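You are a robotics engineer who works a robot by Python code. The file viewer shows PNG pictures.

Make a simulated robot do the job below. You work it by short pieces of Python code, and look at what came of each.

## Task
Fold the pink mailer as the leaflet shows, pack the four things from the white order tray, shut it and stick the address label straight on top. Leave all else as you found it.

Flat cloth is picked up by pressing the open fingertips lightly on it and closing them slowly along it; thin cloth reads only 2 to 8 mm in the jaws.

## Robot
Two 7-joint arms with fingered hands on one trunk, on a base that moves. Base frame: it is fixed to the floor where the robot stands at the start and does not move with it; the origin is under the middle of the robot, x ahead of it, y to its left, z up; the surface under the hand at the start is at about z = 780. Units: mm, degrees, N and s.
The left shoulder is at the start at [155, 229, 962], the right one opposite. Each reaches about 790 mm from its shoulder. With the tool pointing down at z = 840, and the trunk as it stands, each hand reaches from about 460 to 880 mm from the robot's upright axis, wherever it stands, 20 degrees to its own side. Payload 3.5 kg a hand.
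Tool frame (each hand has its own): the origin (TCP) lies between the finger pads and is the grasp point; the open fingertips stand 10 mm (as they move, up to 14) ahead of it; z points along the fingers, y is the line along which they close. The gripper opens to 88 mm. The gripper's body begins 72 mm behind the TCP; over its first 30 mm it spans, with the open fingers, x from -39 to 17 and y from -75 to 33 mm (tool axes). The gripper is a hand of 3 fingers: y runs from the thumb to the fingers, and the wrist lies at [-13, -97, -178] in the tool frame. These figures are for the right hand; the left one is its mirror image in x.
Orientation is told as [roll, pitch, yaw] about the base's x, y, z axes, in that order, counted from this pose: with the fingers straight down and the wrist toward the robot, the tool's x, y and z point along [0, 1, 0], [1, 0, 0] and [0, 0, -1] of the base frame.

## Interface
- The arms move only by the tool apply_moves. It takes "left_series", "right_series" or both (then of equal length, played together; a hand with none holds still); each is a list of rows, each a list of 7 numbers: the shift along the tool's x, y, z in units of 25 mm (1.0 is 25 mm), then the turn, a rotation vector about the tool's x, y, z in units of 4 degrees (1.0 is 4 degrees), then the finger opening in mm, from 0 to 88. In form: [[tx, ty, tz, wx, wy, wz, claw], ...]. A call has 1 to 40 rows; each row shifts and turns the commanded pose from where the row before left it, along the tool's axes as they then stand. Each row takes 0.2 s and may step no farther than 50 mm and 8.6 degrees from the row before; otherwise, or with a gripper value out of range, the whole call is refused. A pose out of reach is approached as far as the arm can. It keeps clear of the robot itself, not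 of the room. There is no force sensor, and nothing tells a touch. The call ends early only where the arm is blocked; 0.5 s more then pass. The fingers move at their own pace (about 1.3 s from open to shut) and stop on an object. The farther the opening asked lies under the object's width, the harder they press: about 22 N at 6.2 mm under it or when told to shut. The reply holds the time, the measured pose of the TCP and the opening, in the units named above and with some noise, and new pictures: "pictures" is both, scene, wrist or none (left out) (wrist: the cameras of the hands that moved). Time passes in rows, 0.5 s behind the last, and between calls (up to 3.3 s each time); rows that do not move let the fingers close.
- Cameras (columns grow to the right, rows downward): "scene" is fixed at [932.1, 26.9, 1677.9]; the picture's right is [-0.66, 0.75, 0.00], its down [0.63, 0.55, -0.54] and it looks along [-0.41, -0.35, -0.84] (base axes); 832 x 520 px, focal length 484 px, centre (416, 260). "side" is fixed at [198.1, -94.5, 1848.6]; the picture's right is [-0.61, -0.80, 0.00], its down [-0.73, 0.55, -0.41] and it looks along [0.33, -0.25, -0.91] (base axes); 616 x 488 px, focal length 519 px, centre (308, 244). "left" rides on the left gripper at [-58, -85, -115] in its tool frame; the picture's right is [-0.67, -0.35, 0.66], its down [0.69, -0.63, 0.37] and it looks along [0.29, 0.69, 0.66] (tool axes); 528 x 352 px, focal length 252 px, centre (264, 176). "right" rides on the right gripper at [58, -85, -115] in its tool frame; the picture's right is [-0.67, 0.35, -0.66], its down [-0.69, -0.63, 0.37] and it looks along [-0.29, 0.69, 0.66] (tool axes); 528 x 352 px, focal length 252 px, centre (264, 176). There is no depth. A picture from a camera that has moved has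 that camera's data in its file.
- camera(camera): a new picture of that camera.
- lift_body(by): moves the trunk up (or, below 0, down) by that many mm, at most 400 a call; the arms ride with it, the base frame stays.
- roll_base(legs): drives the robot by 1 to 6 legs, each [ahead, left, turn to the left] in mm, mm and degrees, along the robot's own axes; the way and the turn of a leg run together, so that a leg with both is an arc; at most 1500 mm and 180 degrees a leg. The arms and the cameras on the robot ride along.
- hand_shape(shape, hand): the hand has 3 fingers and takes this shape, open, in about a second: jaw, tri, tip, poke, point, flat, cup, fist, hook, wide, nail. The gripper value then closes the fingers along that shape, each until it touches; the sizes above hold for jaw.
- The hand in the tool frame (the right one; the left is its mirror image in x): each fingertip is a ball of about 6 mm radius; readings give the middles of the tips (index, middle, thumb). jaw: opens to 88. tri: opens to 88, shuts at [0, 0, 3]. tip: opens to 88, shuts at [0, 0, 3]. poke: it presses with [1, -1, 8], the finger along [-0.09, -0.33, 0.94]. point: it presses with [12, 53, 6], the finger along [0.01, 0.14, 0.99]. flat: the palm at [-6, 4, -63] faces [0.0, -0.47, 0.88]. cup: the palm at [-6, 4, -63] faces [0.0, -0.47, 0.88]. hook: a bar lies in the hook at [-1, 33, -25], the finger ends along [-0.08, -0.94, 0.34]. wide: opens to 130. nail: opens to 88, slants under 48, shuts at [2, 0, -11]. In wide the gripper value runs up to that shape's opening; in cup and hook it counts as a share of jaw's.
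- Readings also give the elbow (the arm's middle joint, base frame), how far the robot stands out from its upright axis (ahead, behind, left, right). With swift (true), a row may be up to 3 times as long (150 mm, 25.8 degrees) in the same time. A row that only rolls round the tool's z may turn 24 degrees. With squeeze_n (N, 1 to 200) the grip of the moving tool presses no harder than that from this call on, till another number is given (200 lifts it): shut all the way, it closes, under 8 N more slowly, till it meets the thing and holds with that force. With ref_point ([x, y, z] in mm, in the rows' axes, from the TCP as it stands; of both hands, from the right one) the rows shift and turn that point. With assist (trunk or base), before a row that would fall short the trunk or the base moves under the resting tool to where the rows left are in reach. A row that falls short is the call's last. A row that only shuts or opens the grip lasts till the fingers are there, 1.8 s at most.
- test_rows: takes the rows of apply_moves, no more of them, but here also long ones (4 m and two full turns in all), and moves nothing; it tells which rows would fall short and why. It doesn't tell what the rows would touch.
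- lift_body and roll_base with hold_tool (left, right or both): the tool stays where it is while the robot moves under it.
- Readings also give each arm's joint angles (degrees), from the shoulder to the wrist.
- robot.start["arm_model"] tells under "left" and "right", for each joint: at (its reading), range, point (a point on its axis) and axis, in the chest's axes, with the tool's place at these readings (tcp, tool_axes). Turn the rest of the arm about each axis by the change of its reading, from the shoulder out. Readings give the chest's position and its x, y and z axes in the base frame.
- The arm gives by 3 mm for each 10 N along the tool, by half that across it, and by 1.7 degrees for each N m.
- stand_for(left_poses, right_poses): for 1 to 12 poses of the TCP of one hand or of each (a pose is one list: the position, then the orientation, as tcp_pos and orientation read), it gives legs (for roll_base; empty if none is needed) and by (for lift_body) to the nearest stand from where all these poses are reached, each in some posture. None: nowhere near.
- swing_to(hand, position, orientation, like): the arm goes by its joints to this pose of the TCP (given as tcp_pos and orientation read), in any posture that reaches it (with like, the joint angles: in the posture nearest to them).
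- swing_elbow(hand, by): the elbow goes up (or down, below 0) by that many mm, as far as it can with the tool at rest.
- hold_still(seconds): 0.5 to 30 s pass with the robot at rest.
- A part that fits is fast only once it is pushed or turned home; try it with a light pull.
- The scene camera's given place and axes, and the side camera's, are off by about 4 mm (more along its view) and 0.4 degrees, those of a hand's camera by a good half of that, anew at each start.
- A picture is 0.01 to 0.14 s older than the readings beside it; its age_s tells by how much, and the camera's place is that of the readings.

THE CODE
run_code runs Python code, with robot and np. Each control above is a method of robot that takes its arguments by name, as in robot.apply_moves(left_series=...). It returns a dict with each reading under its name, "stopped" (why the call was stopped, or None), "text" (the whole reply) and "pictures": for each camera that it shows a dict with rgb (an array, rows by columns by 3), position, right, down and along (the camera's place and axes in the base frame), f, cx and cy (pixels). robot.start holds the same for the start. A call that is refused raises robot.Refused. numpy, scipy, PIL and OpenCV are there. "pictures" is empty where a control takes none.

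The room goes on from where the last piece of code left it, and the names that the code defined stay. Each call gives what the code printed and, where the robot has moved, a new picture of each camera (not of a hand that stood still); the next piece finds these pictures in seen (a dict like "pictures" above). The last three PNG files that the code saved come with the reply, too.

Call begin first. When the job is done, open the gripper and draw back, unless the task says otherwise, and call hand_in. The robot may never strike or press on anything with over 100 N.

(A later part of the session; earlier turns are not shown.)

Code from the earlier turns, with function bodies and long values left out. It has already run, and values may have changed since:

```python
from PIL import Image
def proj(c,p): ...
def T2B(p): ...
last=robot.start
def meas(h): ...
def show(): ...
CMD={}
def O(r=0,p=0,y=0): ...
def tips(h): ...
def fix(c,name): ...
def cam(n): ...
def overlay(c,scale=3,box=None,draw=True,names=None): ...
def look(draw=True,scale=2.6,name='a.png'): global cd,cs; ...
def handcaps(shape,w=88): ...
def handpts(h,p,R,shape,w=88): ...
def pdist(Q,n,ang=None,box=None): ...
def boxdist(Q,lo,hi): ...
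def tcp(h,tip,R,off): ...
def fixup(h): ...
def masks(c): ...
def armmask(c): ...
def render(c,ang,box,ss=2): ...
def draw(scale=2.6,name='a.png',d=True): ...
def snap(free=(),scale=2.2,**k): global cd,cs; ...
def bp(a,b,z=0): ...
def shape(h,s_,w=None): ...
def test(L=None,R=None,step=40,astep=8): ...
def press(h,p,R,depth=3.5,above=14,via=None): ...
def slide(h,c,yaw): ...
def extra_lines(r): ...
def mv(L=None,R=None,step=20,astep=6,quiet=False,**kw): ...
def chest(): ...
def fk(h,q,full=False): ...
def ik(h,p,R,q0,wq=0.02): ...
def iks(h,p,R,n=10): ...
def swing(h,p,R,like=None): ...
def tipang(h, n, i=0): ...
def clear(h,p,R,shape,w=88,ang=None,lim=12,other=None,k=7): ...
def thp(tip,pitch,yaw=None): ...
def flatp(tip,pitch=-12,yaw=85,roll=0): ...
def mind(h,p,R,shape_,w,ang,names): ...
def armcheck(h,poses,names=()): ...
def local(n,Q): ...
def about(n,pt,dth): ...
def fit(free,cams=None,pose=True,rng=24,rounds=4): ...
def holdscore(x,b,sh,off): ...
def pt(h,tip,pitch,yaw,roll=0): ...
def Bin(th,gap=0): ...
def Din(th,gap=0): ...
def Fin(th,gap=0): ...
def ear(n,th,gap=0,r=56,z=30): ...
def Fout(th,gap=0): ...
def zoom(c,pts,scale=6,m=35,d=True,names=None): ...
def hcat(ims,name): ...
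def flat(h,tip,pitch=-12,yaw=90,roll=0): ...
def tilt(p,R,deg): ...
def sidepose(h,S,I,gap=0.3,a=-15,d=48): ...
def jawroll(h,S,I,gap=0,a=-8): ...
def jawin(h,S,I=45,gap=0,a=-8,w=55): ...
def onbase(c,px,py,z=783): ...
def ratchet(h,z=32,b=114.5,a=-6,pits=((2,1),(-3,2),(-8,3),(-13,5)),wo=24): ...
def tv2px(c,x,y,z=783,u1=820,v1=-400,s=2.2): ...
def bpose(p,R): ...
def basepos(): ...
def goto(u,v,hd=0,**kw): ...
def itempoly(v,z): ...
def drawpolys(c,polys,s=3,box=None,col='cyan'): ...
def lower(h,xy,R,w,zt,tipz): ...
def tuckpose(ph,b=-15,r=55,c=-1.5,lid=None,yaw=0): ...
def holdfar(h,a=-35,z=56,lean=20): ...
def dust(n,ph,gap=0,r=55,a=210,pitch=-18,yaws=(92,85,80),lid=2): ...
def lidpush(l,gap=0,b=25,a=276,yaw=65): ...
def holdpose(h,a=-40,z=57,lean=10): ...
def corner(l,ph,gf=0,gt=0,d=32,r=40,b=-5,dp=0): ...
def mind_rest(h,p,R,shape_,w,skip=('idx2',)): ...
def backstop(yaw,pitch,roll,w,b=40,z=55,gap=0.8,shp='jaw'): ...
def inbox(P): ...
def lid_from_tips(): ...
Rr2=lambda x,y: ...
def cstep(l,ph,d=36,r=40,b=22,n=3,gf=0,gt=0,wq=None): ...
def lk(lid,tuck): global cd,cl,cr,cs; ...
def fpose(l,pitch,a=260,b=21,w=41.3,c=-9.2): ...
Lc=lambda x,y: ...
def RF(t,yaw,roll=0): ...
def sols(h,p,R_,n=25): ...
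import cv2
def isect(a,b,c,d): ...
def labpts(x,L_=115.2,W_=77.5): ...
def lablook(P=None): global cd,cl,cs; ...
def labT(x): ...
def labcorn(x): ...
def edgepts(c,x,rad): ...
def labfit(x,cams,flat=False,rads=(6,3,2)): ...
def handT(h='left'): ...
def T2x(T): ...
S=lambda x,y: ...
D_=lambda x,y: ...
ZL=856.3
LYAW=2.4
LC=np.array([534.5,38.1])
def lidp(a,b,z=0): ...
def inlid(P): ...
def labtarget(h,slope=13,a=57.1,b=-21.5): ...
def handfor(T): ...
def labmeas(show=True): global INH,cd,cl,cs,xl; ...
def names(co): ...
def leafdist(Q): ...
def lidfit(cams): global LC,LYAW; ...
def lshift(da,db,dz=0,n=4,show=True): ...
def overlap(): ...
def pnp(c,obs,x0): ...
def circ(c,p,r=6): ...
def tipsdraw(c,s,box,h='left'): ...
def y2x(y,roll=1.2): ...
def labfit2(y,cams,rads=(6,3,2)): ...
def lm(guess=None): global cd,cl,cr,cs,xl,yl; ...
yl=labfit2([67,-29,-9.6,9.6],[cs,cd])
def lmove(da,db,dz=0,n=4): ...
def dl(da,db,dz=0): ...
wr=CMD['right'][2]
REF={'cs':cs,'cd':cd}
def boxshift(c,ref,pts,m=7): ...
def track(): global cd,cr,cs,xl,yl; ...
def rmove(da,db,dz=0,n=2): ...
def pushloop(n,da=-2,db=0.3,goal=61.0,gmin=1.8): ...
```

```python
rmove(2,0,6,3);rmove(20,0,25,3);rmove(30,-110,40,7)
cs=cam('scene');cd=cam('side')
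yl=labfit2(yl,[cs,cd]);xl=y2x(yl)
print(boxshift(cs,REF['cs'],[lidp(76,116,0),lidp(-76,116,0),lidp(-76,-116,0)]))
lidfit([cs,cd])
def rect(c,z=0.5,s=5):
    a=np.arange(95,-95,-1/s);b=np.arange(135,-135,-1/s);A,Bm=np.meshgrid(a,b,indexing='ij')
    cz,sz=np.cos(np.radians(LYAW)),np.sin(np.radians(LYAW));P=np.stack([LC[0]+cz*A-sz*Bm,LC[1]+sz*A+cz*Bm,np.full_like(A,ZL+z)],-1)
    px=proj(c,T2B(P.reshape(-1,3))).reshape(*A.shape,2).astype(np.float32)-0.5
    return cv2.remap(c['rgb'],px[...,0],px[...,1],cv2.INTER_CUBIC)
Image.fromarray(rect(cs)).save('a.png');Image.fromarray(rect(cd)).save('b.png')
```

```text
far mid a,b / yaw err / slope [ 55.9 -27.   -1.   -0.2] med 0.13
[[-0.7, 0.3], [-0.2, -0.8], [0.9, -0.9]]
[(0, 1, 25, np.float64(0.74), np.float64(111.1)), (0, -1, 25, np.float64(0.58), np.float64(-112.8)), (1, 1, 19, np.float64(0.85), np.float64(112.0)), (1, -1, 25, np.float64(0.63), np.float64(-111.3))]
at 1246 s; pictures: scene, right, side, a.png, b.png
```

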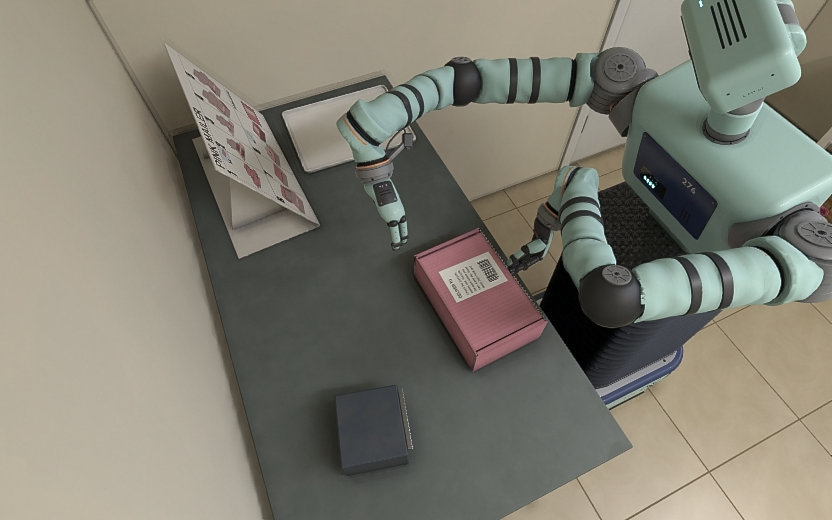

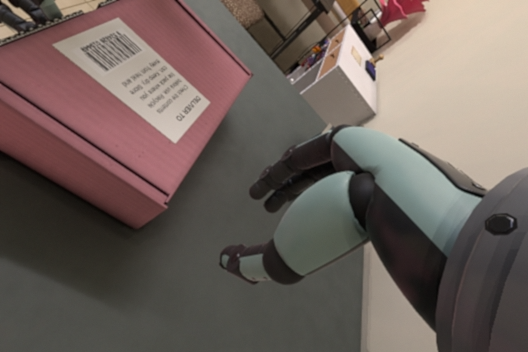

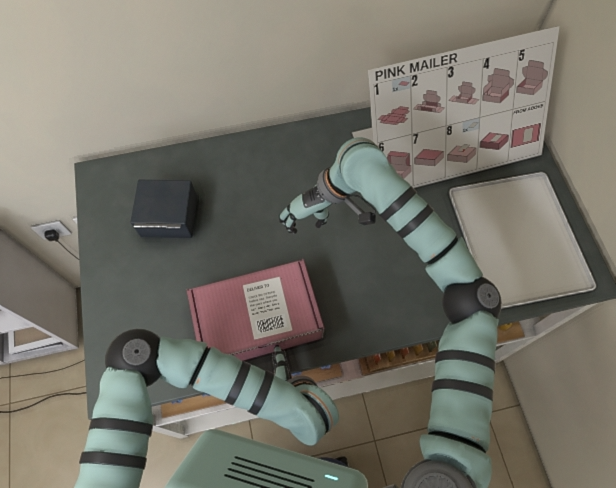

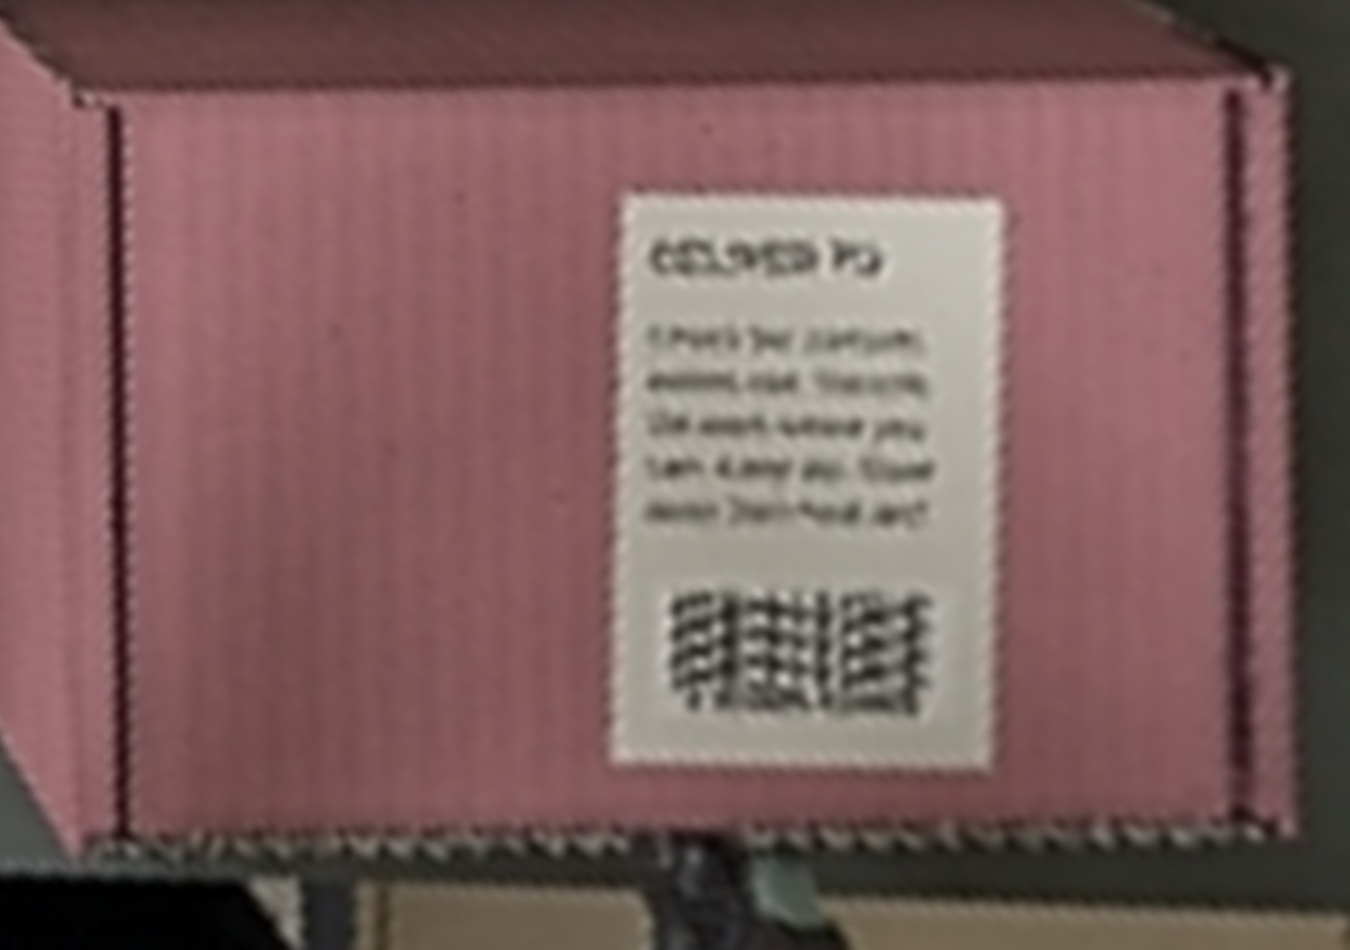

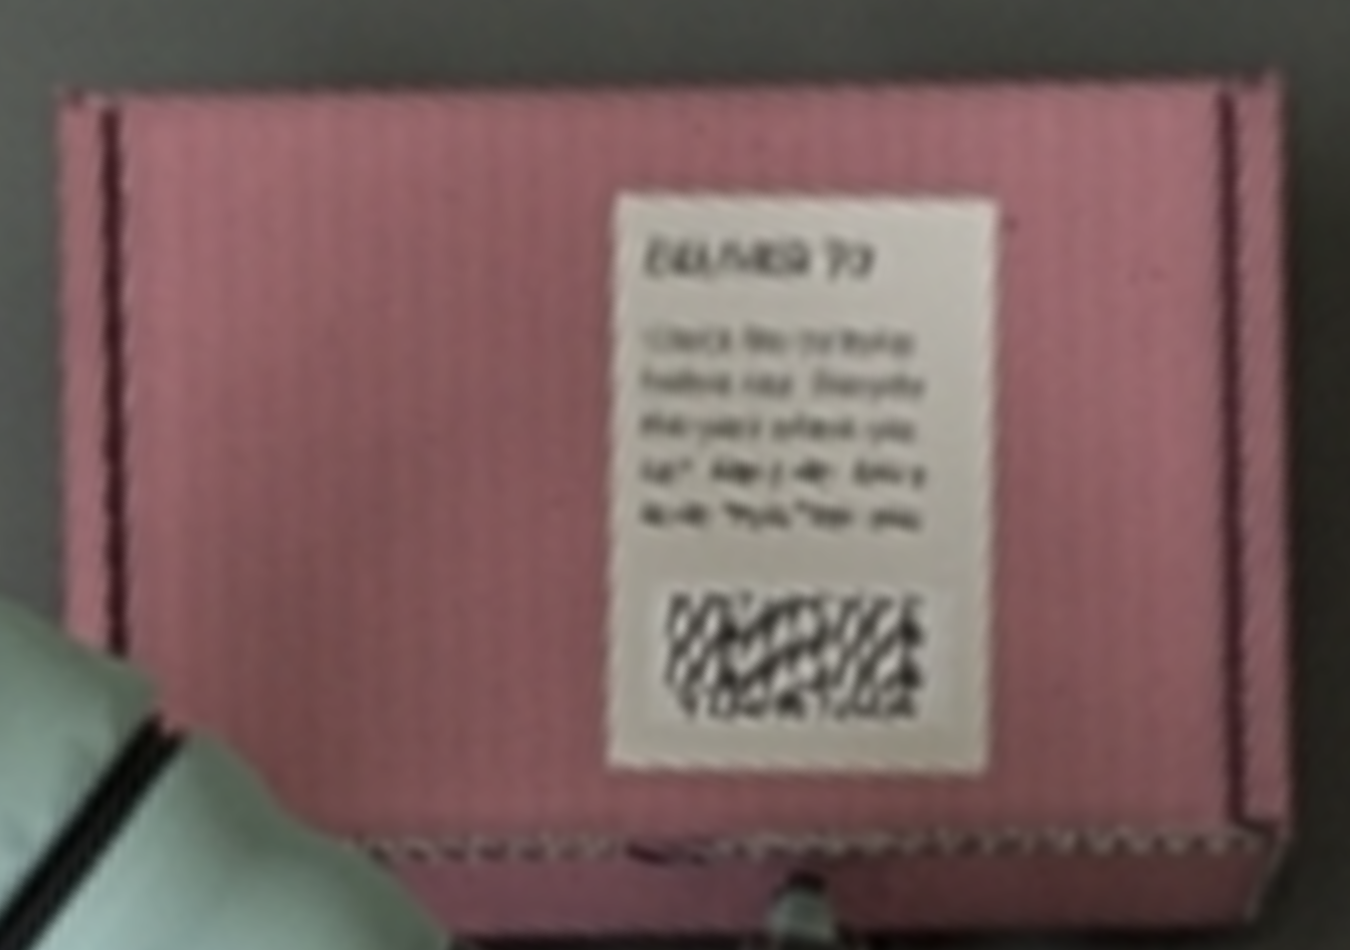

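```python
REF['cs']=cs;REF['cd']=cd
Rn=O(0,0,LYAW+90);pn=lidp(17,-79,19)
Rw=[(pn+[10,-10,30],Rn,0),(pn,Rn,0,4)]
if test(R=Rw):
    mv(R=Rw,step=15);fixup('right');CMD['right']=(CMD['right'][0],CMD['right'][1],0)
    print(inlid(tips('right')),last['right_fingertips'])
    for k in range(14):
        zc=inlid(CMD['right'][0])[0,2]
        rmove(0,0,-1.5 if zc>15 else -0.7,1)
        zc=inlid(CMD['right'][0])[0,2];zm=inlid(meas('right')[0])[0,2]
        print(zc,zm,inlid(tips('right')).tolist(),last['right_width'])
        if (zm-zc>1.0 and zm<12.6) or zc<9.2: break
    track();lm()
```

```text
7 rows: ['every row is in reach']
right at [555.9 -42.3 874.2] [-0.2 -0.1 92.2] err [ 1.1 -2.1 -1.1] w 0.0 q [76, 57, -49, 98, 128, -84, -15]
[[ 13.6 -80.   15. ]
 [ 25.4 -80.9  15.2]
 [ 18.5 -82.4  16.7]] [[4.5, 1.2, 2.9], [-7.4, 0.3, 2.7], [-0.5, -1.2, 1.2]]
16.4 15.9 [[13.3, -81.2, 13.3], [24.1, -81.3, 13.9], [19.0, -81.0, 14.8]] 0.0
14.9 13.2 [[13.0, -80.6, 10.6], [25.1, -80.5, 10.9], [18.5, -80.3, 12.5]] 0.0
14.2 14.0 [[12.2, -81.5, 11.4], [24.3, -81.5, 11.7], [17.7, -81.2, 13.3]] 0.0
13.5 14.0 [[12.3, -81.6, 11.4], [24.4, -81.6, 11.7], [17.8, -81.3, 13.3]] 0.0
12.8 12.9 [[12.6, -81.5, 10.3], [24.7, -81.4, 10.6], [18.1, -81.2, 12.2]] 0.0
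12.1 12.8 [[13.9, -80.7, 10.2], [26.0, -80.7, 10.5], [19.4, -80.5, 12.1]] 0.0
11.4 10.9 [[12.6, -81.5, 8.3], [24.7, -81.4, 8.6], [18.1, -81.2, 10.2]] 0.0
10.7 10.1 [[13.4, -80.1, 7.5], [25.5, -80.0, 7.8], [18.9, -79.8, 9.4]] 0.0
10.0 10.6 [[12.0, -80.7, 8.0], [24.1, -80.6, 8.3], [18.1, -80.4, 8.9]] 0.0
9.3 10.7 [[12.5, -80.1, 8.1], [24.6, -80.1, 8.4], [18.6, -79.8, 9.0]] 0.0
far mid a,b / yaw err / slope [ 55.8 -27.1  -1.1  -0.1] med 0.13
   box shift [[0.0, 0.0], [0.0, 0.0], [0.1, 0.0]] tips [[12.5, -80.1, 8.1], [24.6, -80.1, 8.4], [18.6, -79.8, 9.0]] tcp z 10.7
far mid a,b / yaw err / slope [ 55.8 -27.1  -1.1  -0.1] med 0.13
 left tips in label [[-26.9, 7.0, -33.3], [-28.0, -8.4, -34.2], [-22.4, 0.4, -15.8]]
at 1253 s; pictures: scene, right, side, a.png, b.png
```

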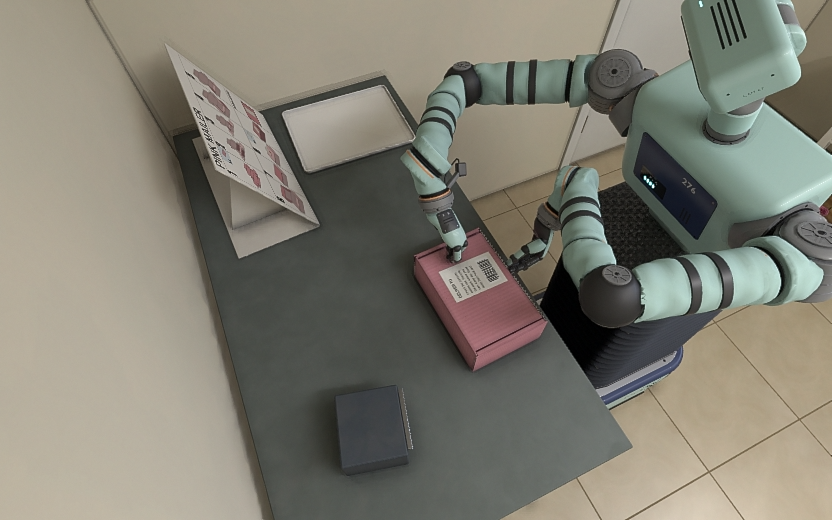

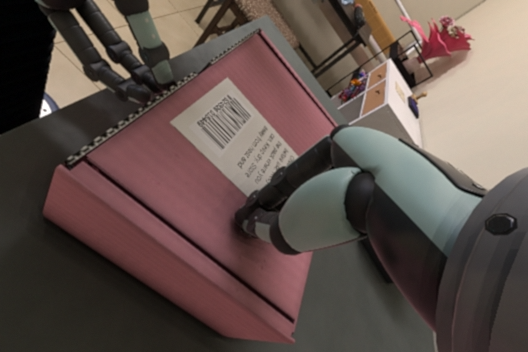

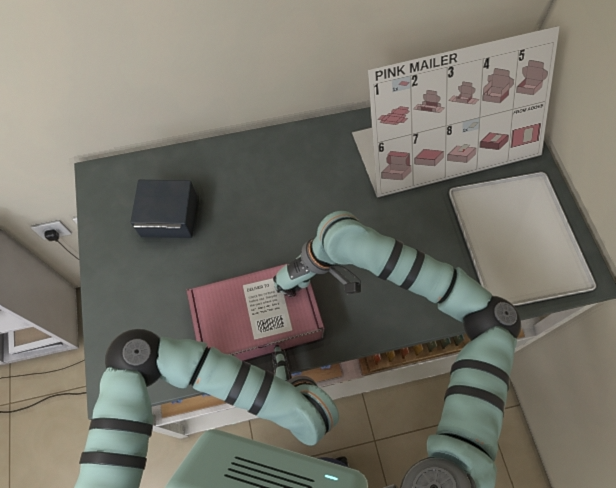

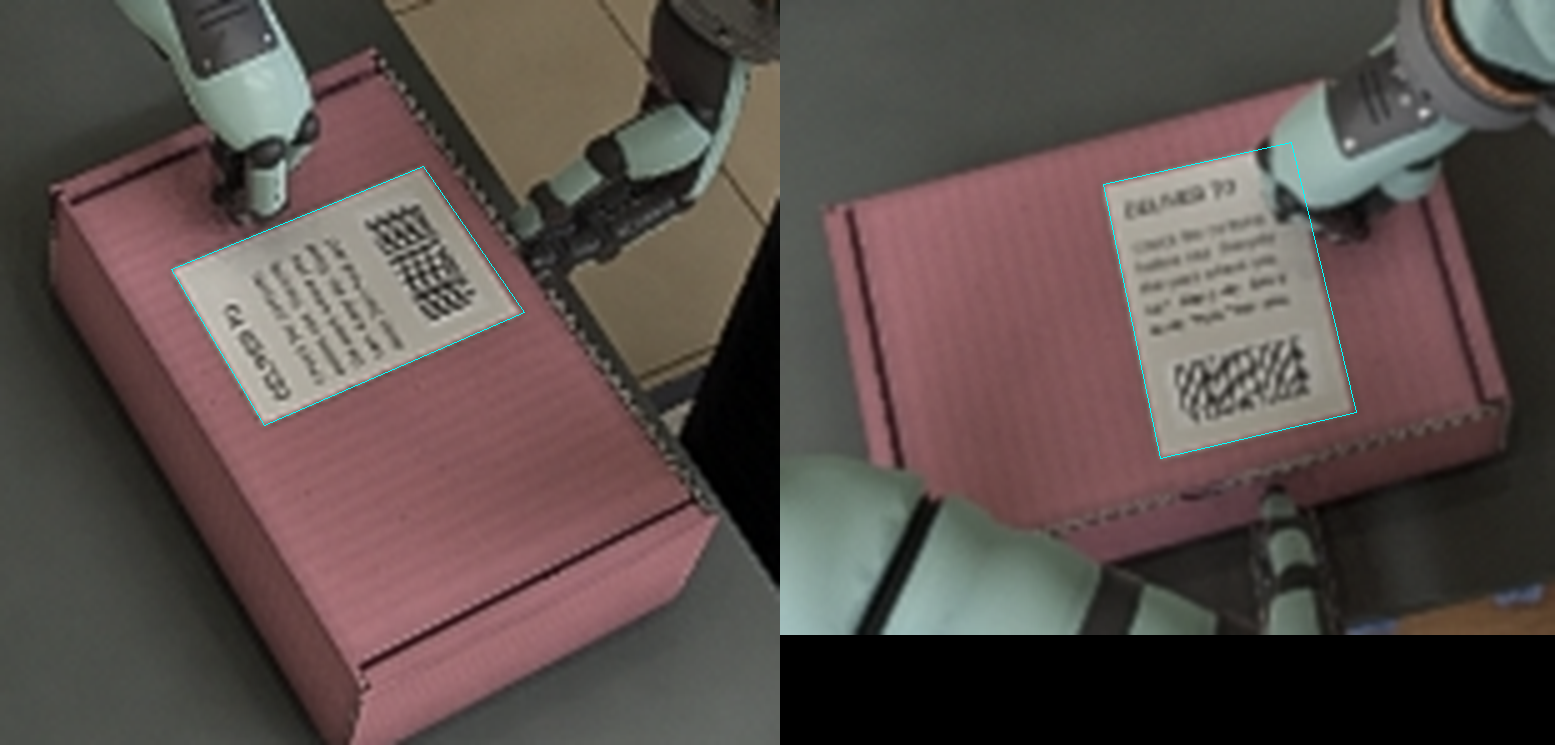

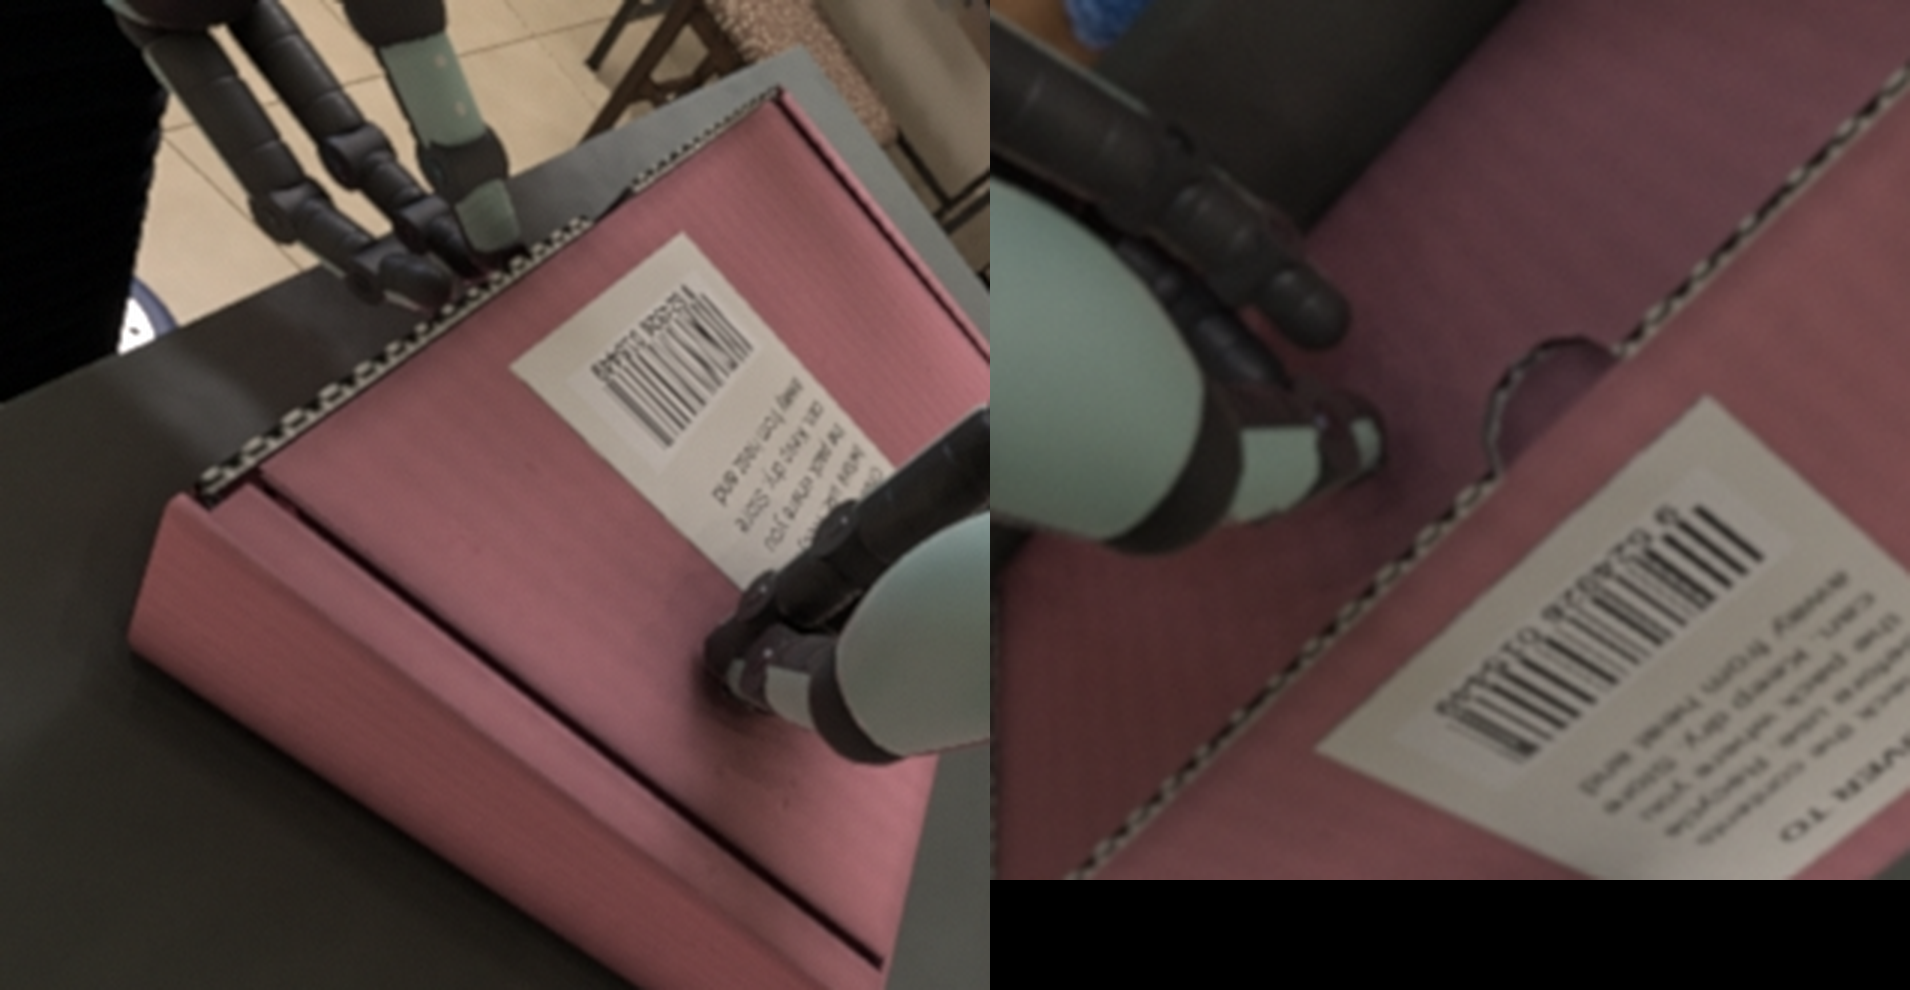

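```python
rmove(0,0,4,2);rmove(0,9,0,3);rmove(0,0,-3.8,3);bs=track()
for k in range(7):
    rmove(0,1.5,0,2);bs=track()
    cb=yl[1]-57.6*np.sin(np.radians(yl[2]))-bs[1]
    T_=inlid(tips('right'));gap=(yl[1]-(yl[0]-T_[0,0])*np.sin(np.radians(yl[2]))-38.75+2.5)-T_[0,1]
    print('   centre b',round(cb,1),'gap',round(gap,1))
    if cb>-23.3 or gap<1.0 or bs[1]>3: break
lm()
```

```text
far mid a,b / yaw err / slope [ 55.8 -27.2  -1.1  -0.3] med 0.13
   box shift [[0.0, 0.0], [0.0, -0.1], [0.1, 0.0]] tips [[12.9, -72.1, 7.0], [25.0, -72.0, 7.3], [19.0, -71.8, 7.9]] tcp z 9.6
far mid a,b / yaw err / slope [ 55.9 -27.2  -1.1  -0.4] med 0.14
   box shift [[0.0, 0.0], [0.0, -0.1], [0.1, 0.0]] tips [[13.2, -71.8, 6.9], [25.3, -71.8, 7.2], [19.3, -71.5, 7.8]] tcp z 9.5
   centre b -26.1 gap 9.2
far mid a,b / yaw err / slope [ 55.9 -27.2  -1.1  -0.5] med 0.16
   box shift [[0.0, 0.0], [0.0, -0.1], [0.1, 0.0]] tips [[14.0, -70.0, 7.7], [26.1, -70.0, 8.0], [20.1, -69.7, 8.6]] tcp z 10.3
   centre b -26.1 gap 7.4
far mid a,b / yaw err / slope [ 55.9 -27.2  -1.1  -0.4] med 0.15
   box shift [[0.0, 0.0], [0.0, -0.1], [0.1, 0.1]] tips [[13.0, -68.1, 6.3], [25.1, -68.1, 6.6], [19.1, -67.9, 7.2]] tcp z 8.9
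   centre b -26.1 gap 5.5
far mid a,b / yaw err / slope [ 55.9 -27.2  -1.1  -0.5] med 0.15
   box shift [[0.0, 0.0], [0.0, 0.0], [0.1, 0.0]] tips [[13.6, -67.9, 7.3], [25.7, -67.9, 7.6], [19.7, -67.6, 8.2]] tcp z 9.9
   centre b -26.1 gap 5.3
far mid a,b / yaw err / slope [ 55.9 -26.9  -1.   -0.5] med 0.15
   box shift [[0.0, 0.0], [0.0, -0.1], [0.1, 0.1]] tips [[13.9, -64.4, 6.5], [26.0, -64.4, 6.8], [20.0, -64.2, 7.4]] tcp z 9.1
   centre b -25.9 gap 2.0
far mid a,b / yaw err / slope [ 55.9 -26.5  -0.9  -0.6] med 0.14
   box shift [[0.0, 0.0], [0.0, 0.0], [0.1, 0.0]] tips [[14.4, -62.3, 8.0], [26.5, -62.2, 8.3], [20.5, -62.0, 8.9]] tcp z 10.6
   centre b -25.6 gap 0.2
far mid a,b / yaw err / slope [ 55.9 -26.5  -0.9  -0.7] med 0.13
 left tips in label [[-27.1, 7.0, -31.9], [-28.3, -8.4, -32.8], [-22.6, 0.4, -14.5]]
at 1259 s; pictures: scene, right, side, a.png, b.png
```

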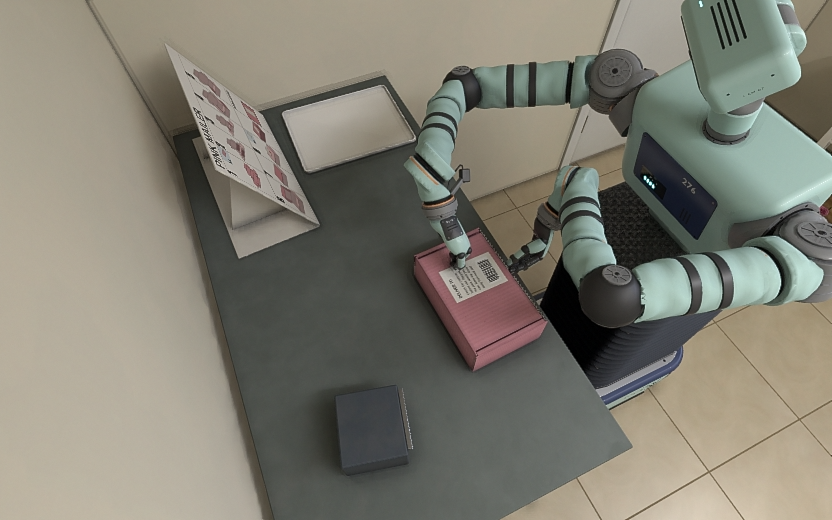

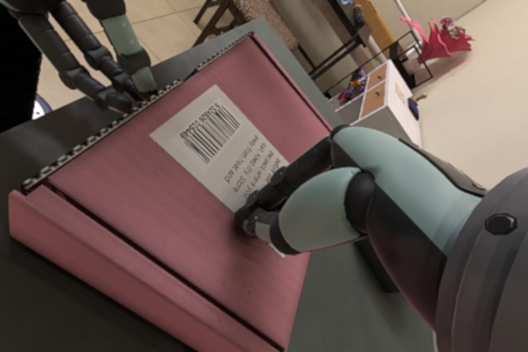

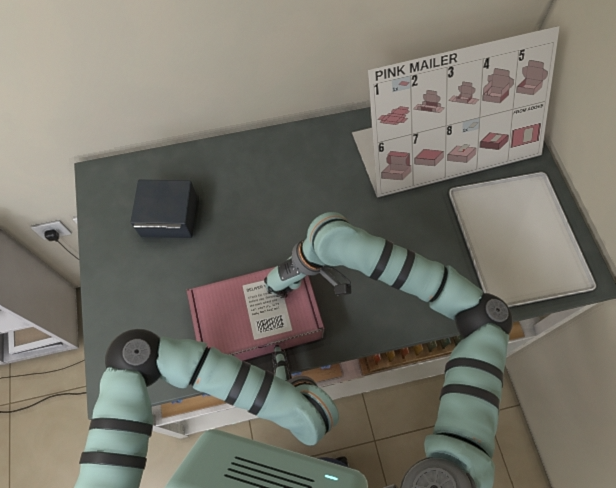

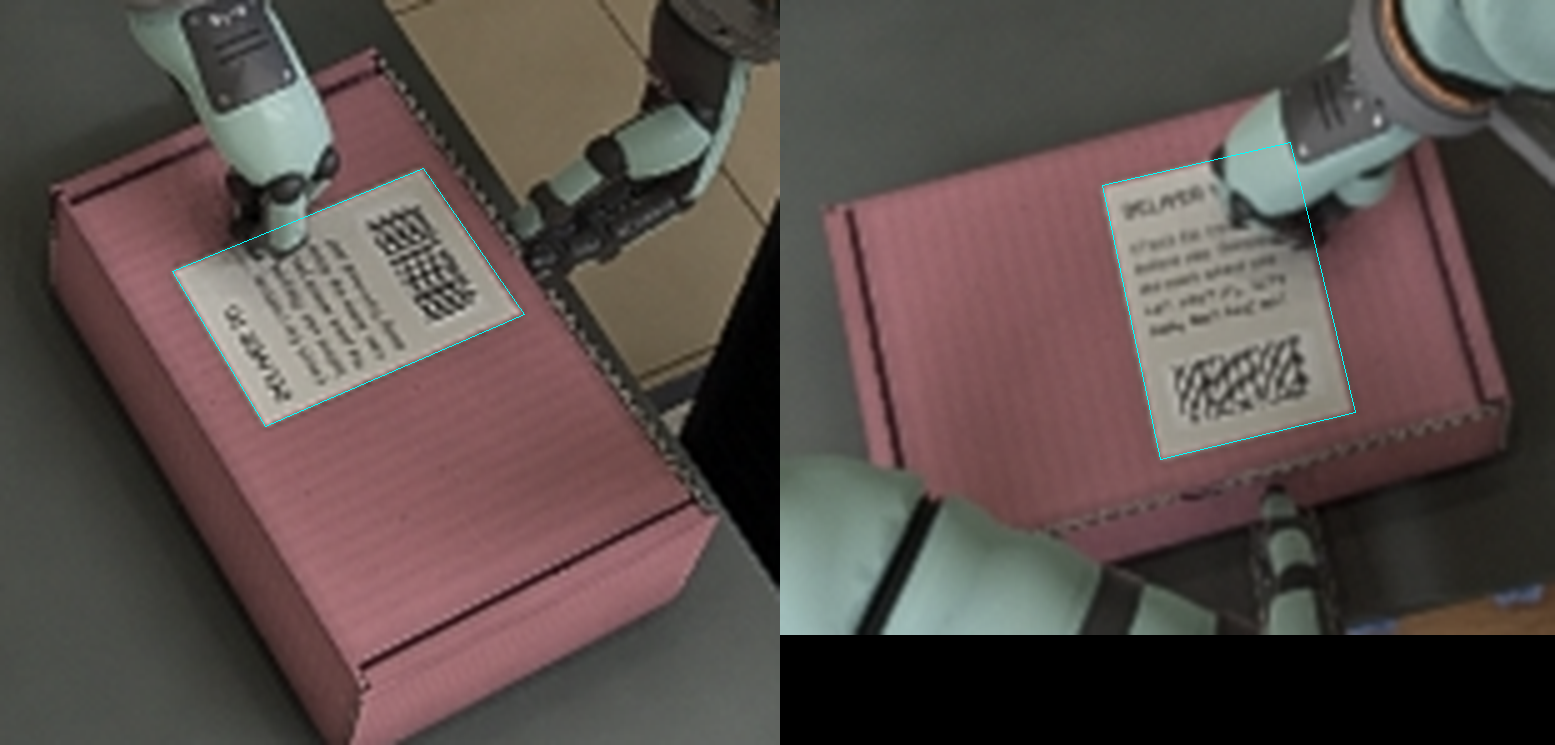

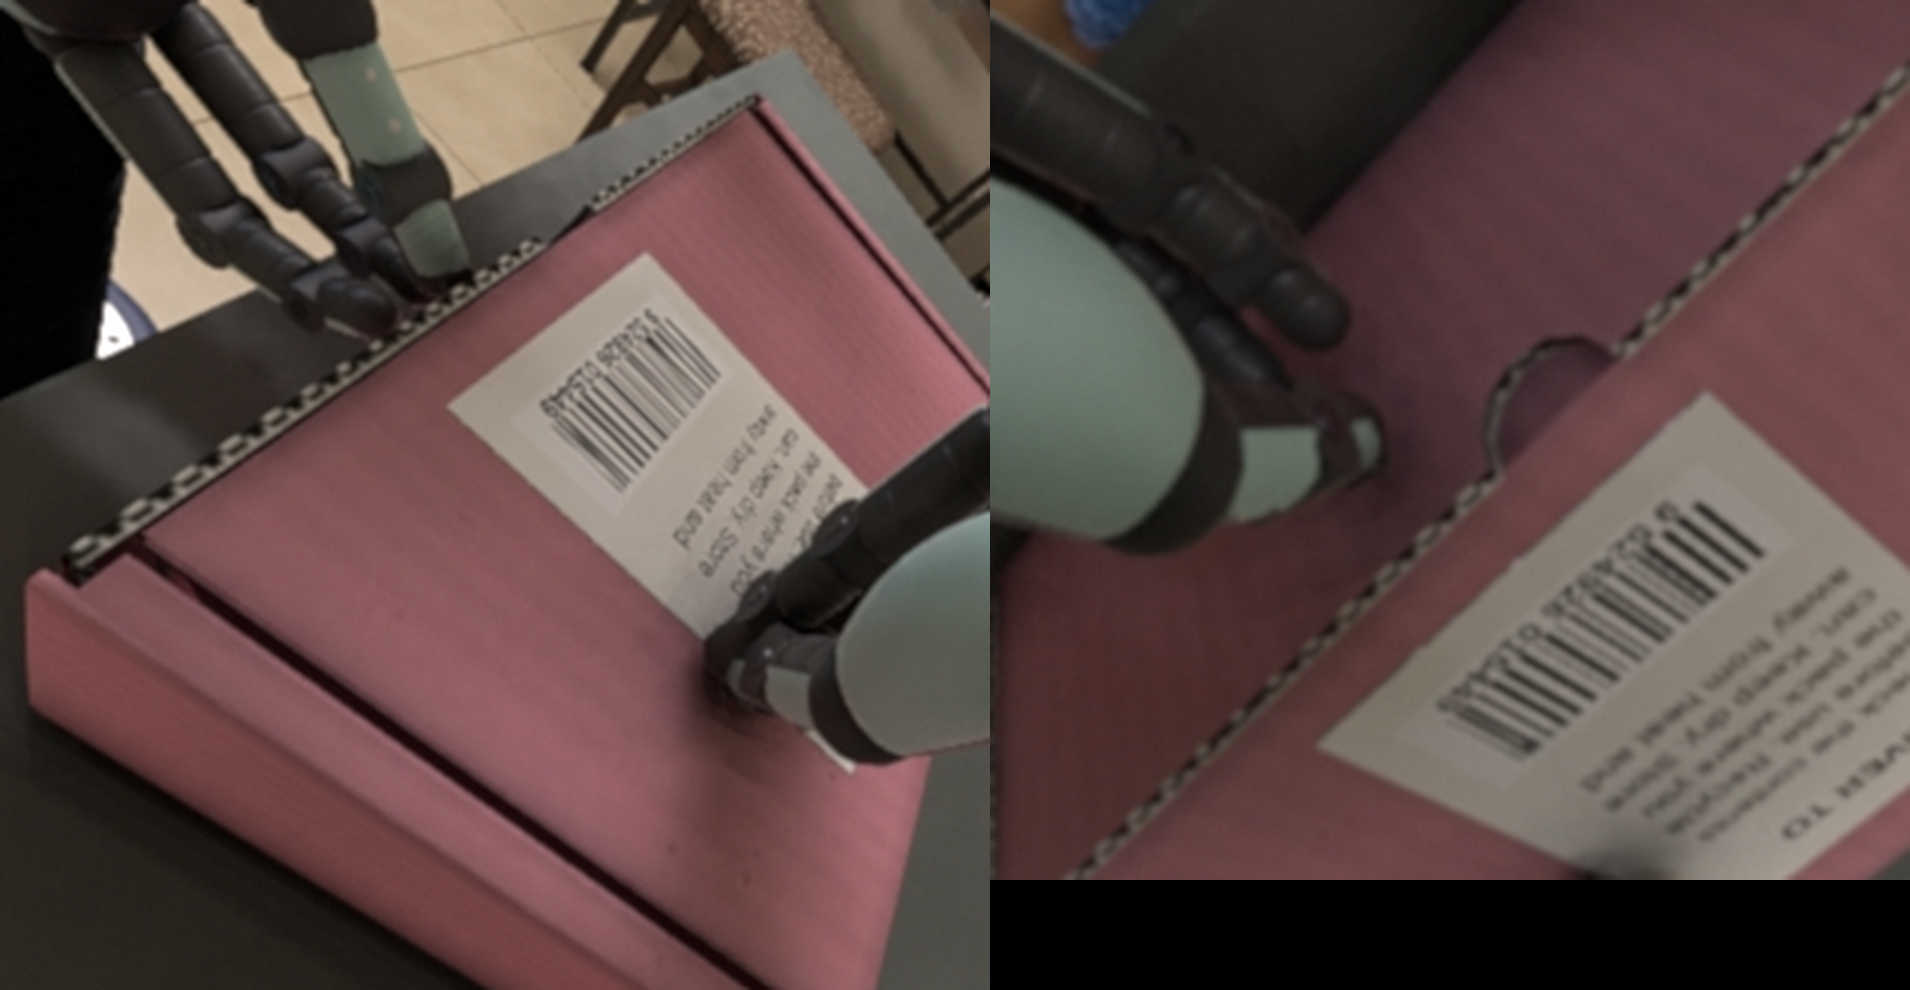

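```python
print(inlid(CMD['right'][0]))
rmove(0,0,3,2);rmove(0,-9,0,3);rmove(0,0,-4.8,3);bs=track()
for k in range(8):
    rmove(0,1.5,0,2);bs=track()
    cb=yl[1]-57.6*np.sin(np.radians(yl[2]))-bs[1]
    T_=inlid(tips('right'));gap=(yl[1]-(yl[0]-T_[0,0])*np.sin(np.radians(yl[2]))-38.75+2.5)-T_[0,1]
    print('   centre b',round(cb,1),'gap',round(gap,1))
    if cb>-23.3 or gap<0.8 or bs[1]>3: break
lm()
```

```text
[[ 18.  -63.2   9.5]]
far mid a,b / yaw err / slope [ 56.  -26.4  -0.9  -1.7] med 0.17
   box shift [[0.0, 0.0], [0.2, -0.1], [0.5, 0.4]] tips [[13.6, -72.9, 7.4], [25.7, -72.8, 7.7], [19.7, -72.6, 8.3]] tcp z 10.0
far mid a,b / yaw err / slope [ 55.9 -26.4  -0.8  -1.9] med 0.15
   box shift [[0.0, 0.0], [0.2, 0.0], [0.5, 0.5]] tips [[13.5, -72.4, 7.4], [25.6, -72.3, 7.7], [19.6, -72.1, 8.3]] tcp z 10.0
   centre b -25.8 gap 10.3
far mid a,b / yaw err / slope [ 56.  -26.5  -0.8  -2. ] med 0.16
   box shift [[0.0, 0.0], [0.2, 0.0], [0.5, 0.4]] tips [[13.5, -70.4, 6.3], [25.6, -70.4, 6.6], [19.6, -70.1, 7.2]] tcp z 8.9
   centre b -25.8 gap 8.3
far mid a,b / yaw err / slope [ 56.  -26.5  -0.9  -1.9] med 0.16
   box shift [[0.0, 0.0], [0.2, 0.0], [0.5, 0.5]] tips [[14.0, -68.5, 5.5], [26.1, -68.4, 5.8], [20.1, -68.2, 6.4]] tcp z 8.1
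   centre b -25.8 gap 6.4
far mid a,b / yaw err / slope [ 56.  -26.5  -0.8  -2. ] med 0.16
   box shift [[0.0, 0.0], [0.2, 0.0], [0.5, 0.5]] tips [[13.6, -68.5, 6.1], [25.7, -68.5, 6.4], [19.7, -68.3, 7.0]] tcp z 8.7
   centre b -25.8 gap 6.4
far mid a,b / yaw err / slope [ 56.  -26.5  -0.8  -2. ] med 0.16
   box shift [[0.0, 0.0], [0.2, 0.0], [0.5, 0.4]] tips [[14.5, -65.0, 6.0], [26.6, -65.0, 6.3], [20.6, -64.8, 6.9]] tcp z 8.6
   centre b -25.8 gap 2.9
far mid a,b / yaw err / slope [ 56.  -26.3  -0.8  -2.1] med 0.15
   box shift [[0.0, 0.0], [0.2, 0.0], [0.5, 0.5]] tips [[13.7, -64.4, 7.0], [25.8, -64.3, 7.3], [19.8, -64.1, 7.9]] tcp z 9.6
   centre b -25.7 gap 2.5
far mid a,b / yaw err / slope [ 55.6 -23.4  -0.1  -2. ] med 0.17
   box shift [[0.0, 0.0], [0.1, 0.0], [0.5, 0.4]] tips [[12.5, -62.3, 5.4], [24.6, -62.3, 5.7], [18.6, -62.0, 6.3]] tcp z 8.0
   centre b -23.4 gap 2.7
far mid a,b / yaw err / slope [ 55.3 -21.    0.3  -2. ] med 0.18
   box shift [[0.0, 0.1], [0.2, 0.0], [0.5, 0.5]] tips [[12.2, -60.7, 7.0], [24.3, -60.6, 7.3], [18.3, -60.4, 7.9]] tcp z 9.6
   centre b -21.5 gap 3.2
far mid a,b / yaw err / slope [ 55.3 -21.    0.3  -2. ] med 0.17
 left tips in label [[-27.3, 4.4, -28.4], [-28.8, -11.0, -29.3], [-22.5, -2.2, -11.1]]
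at 1267 s; pictures: scene, right, side, a.png, b.png
```

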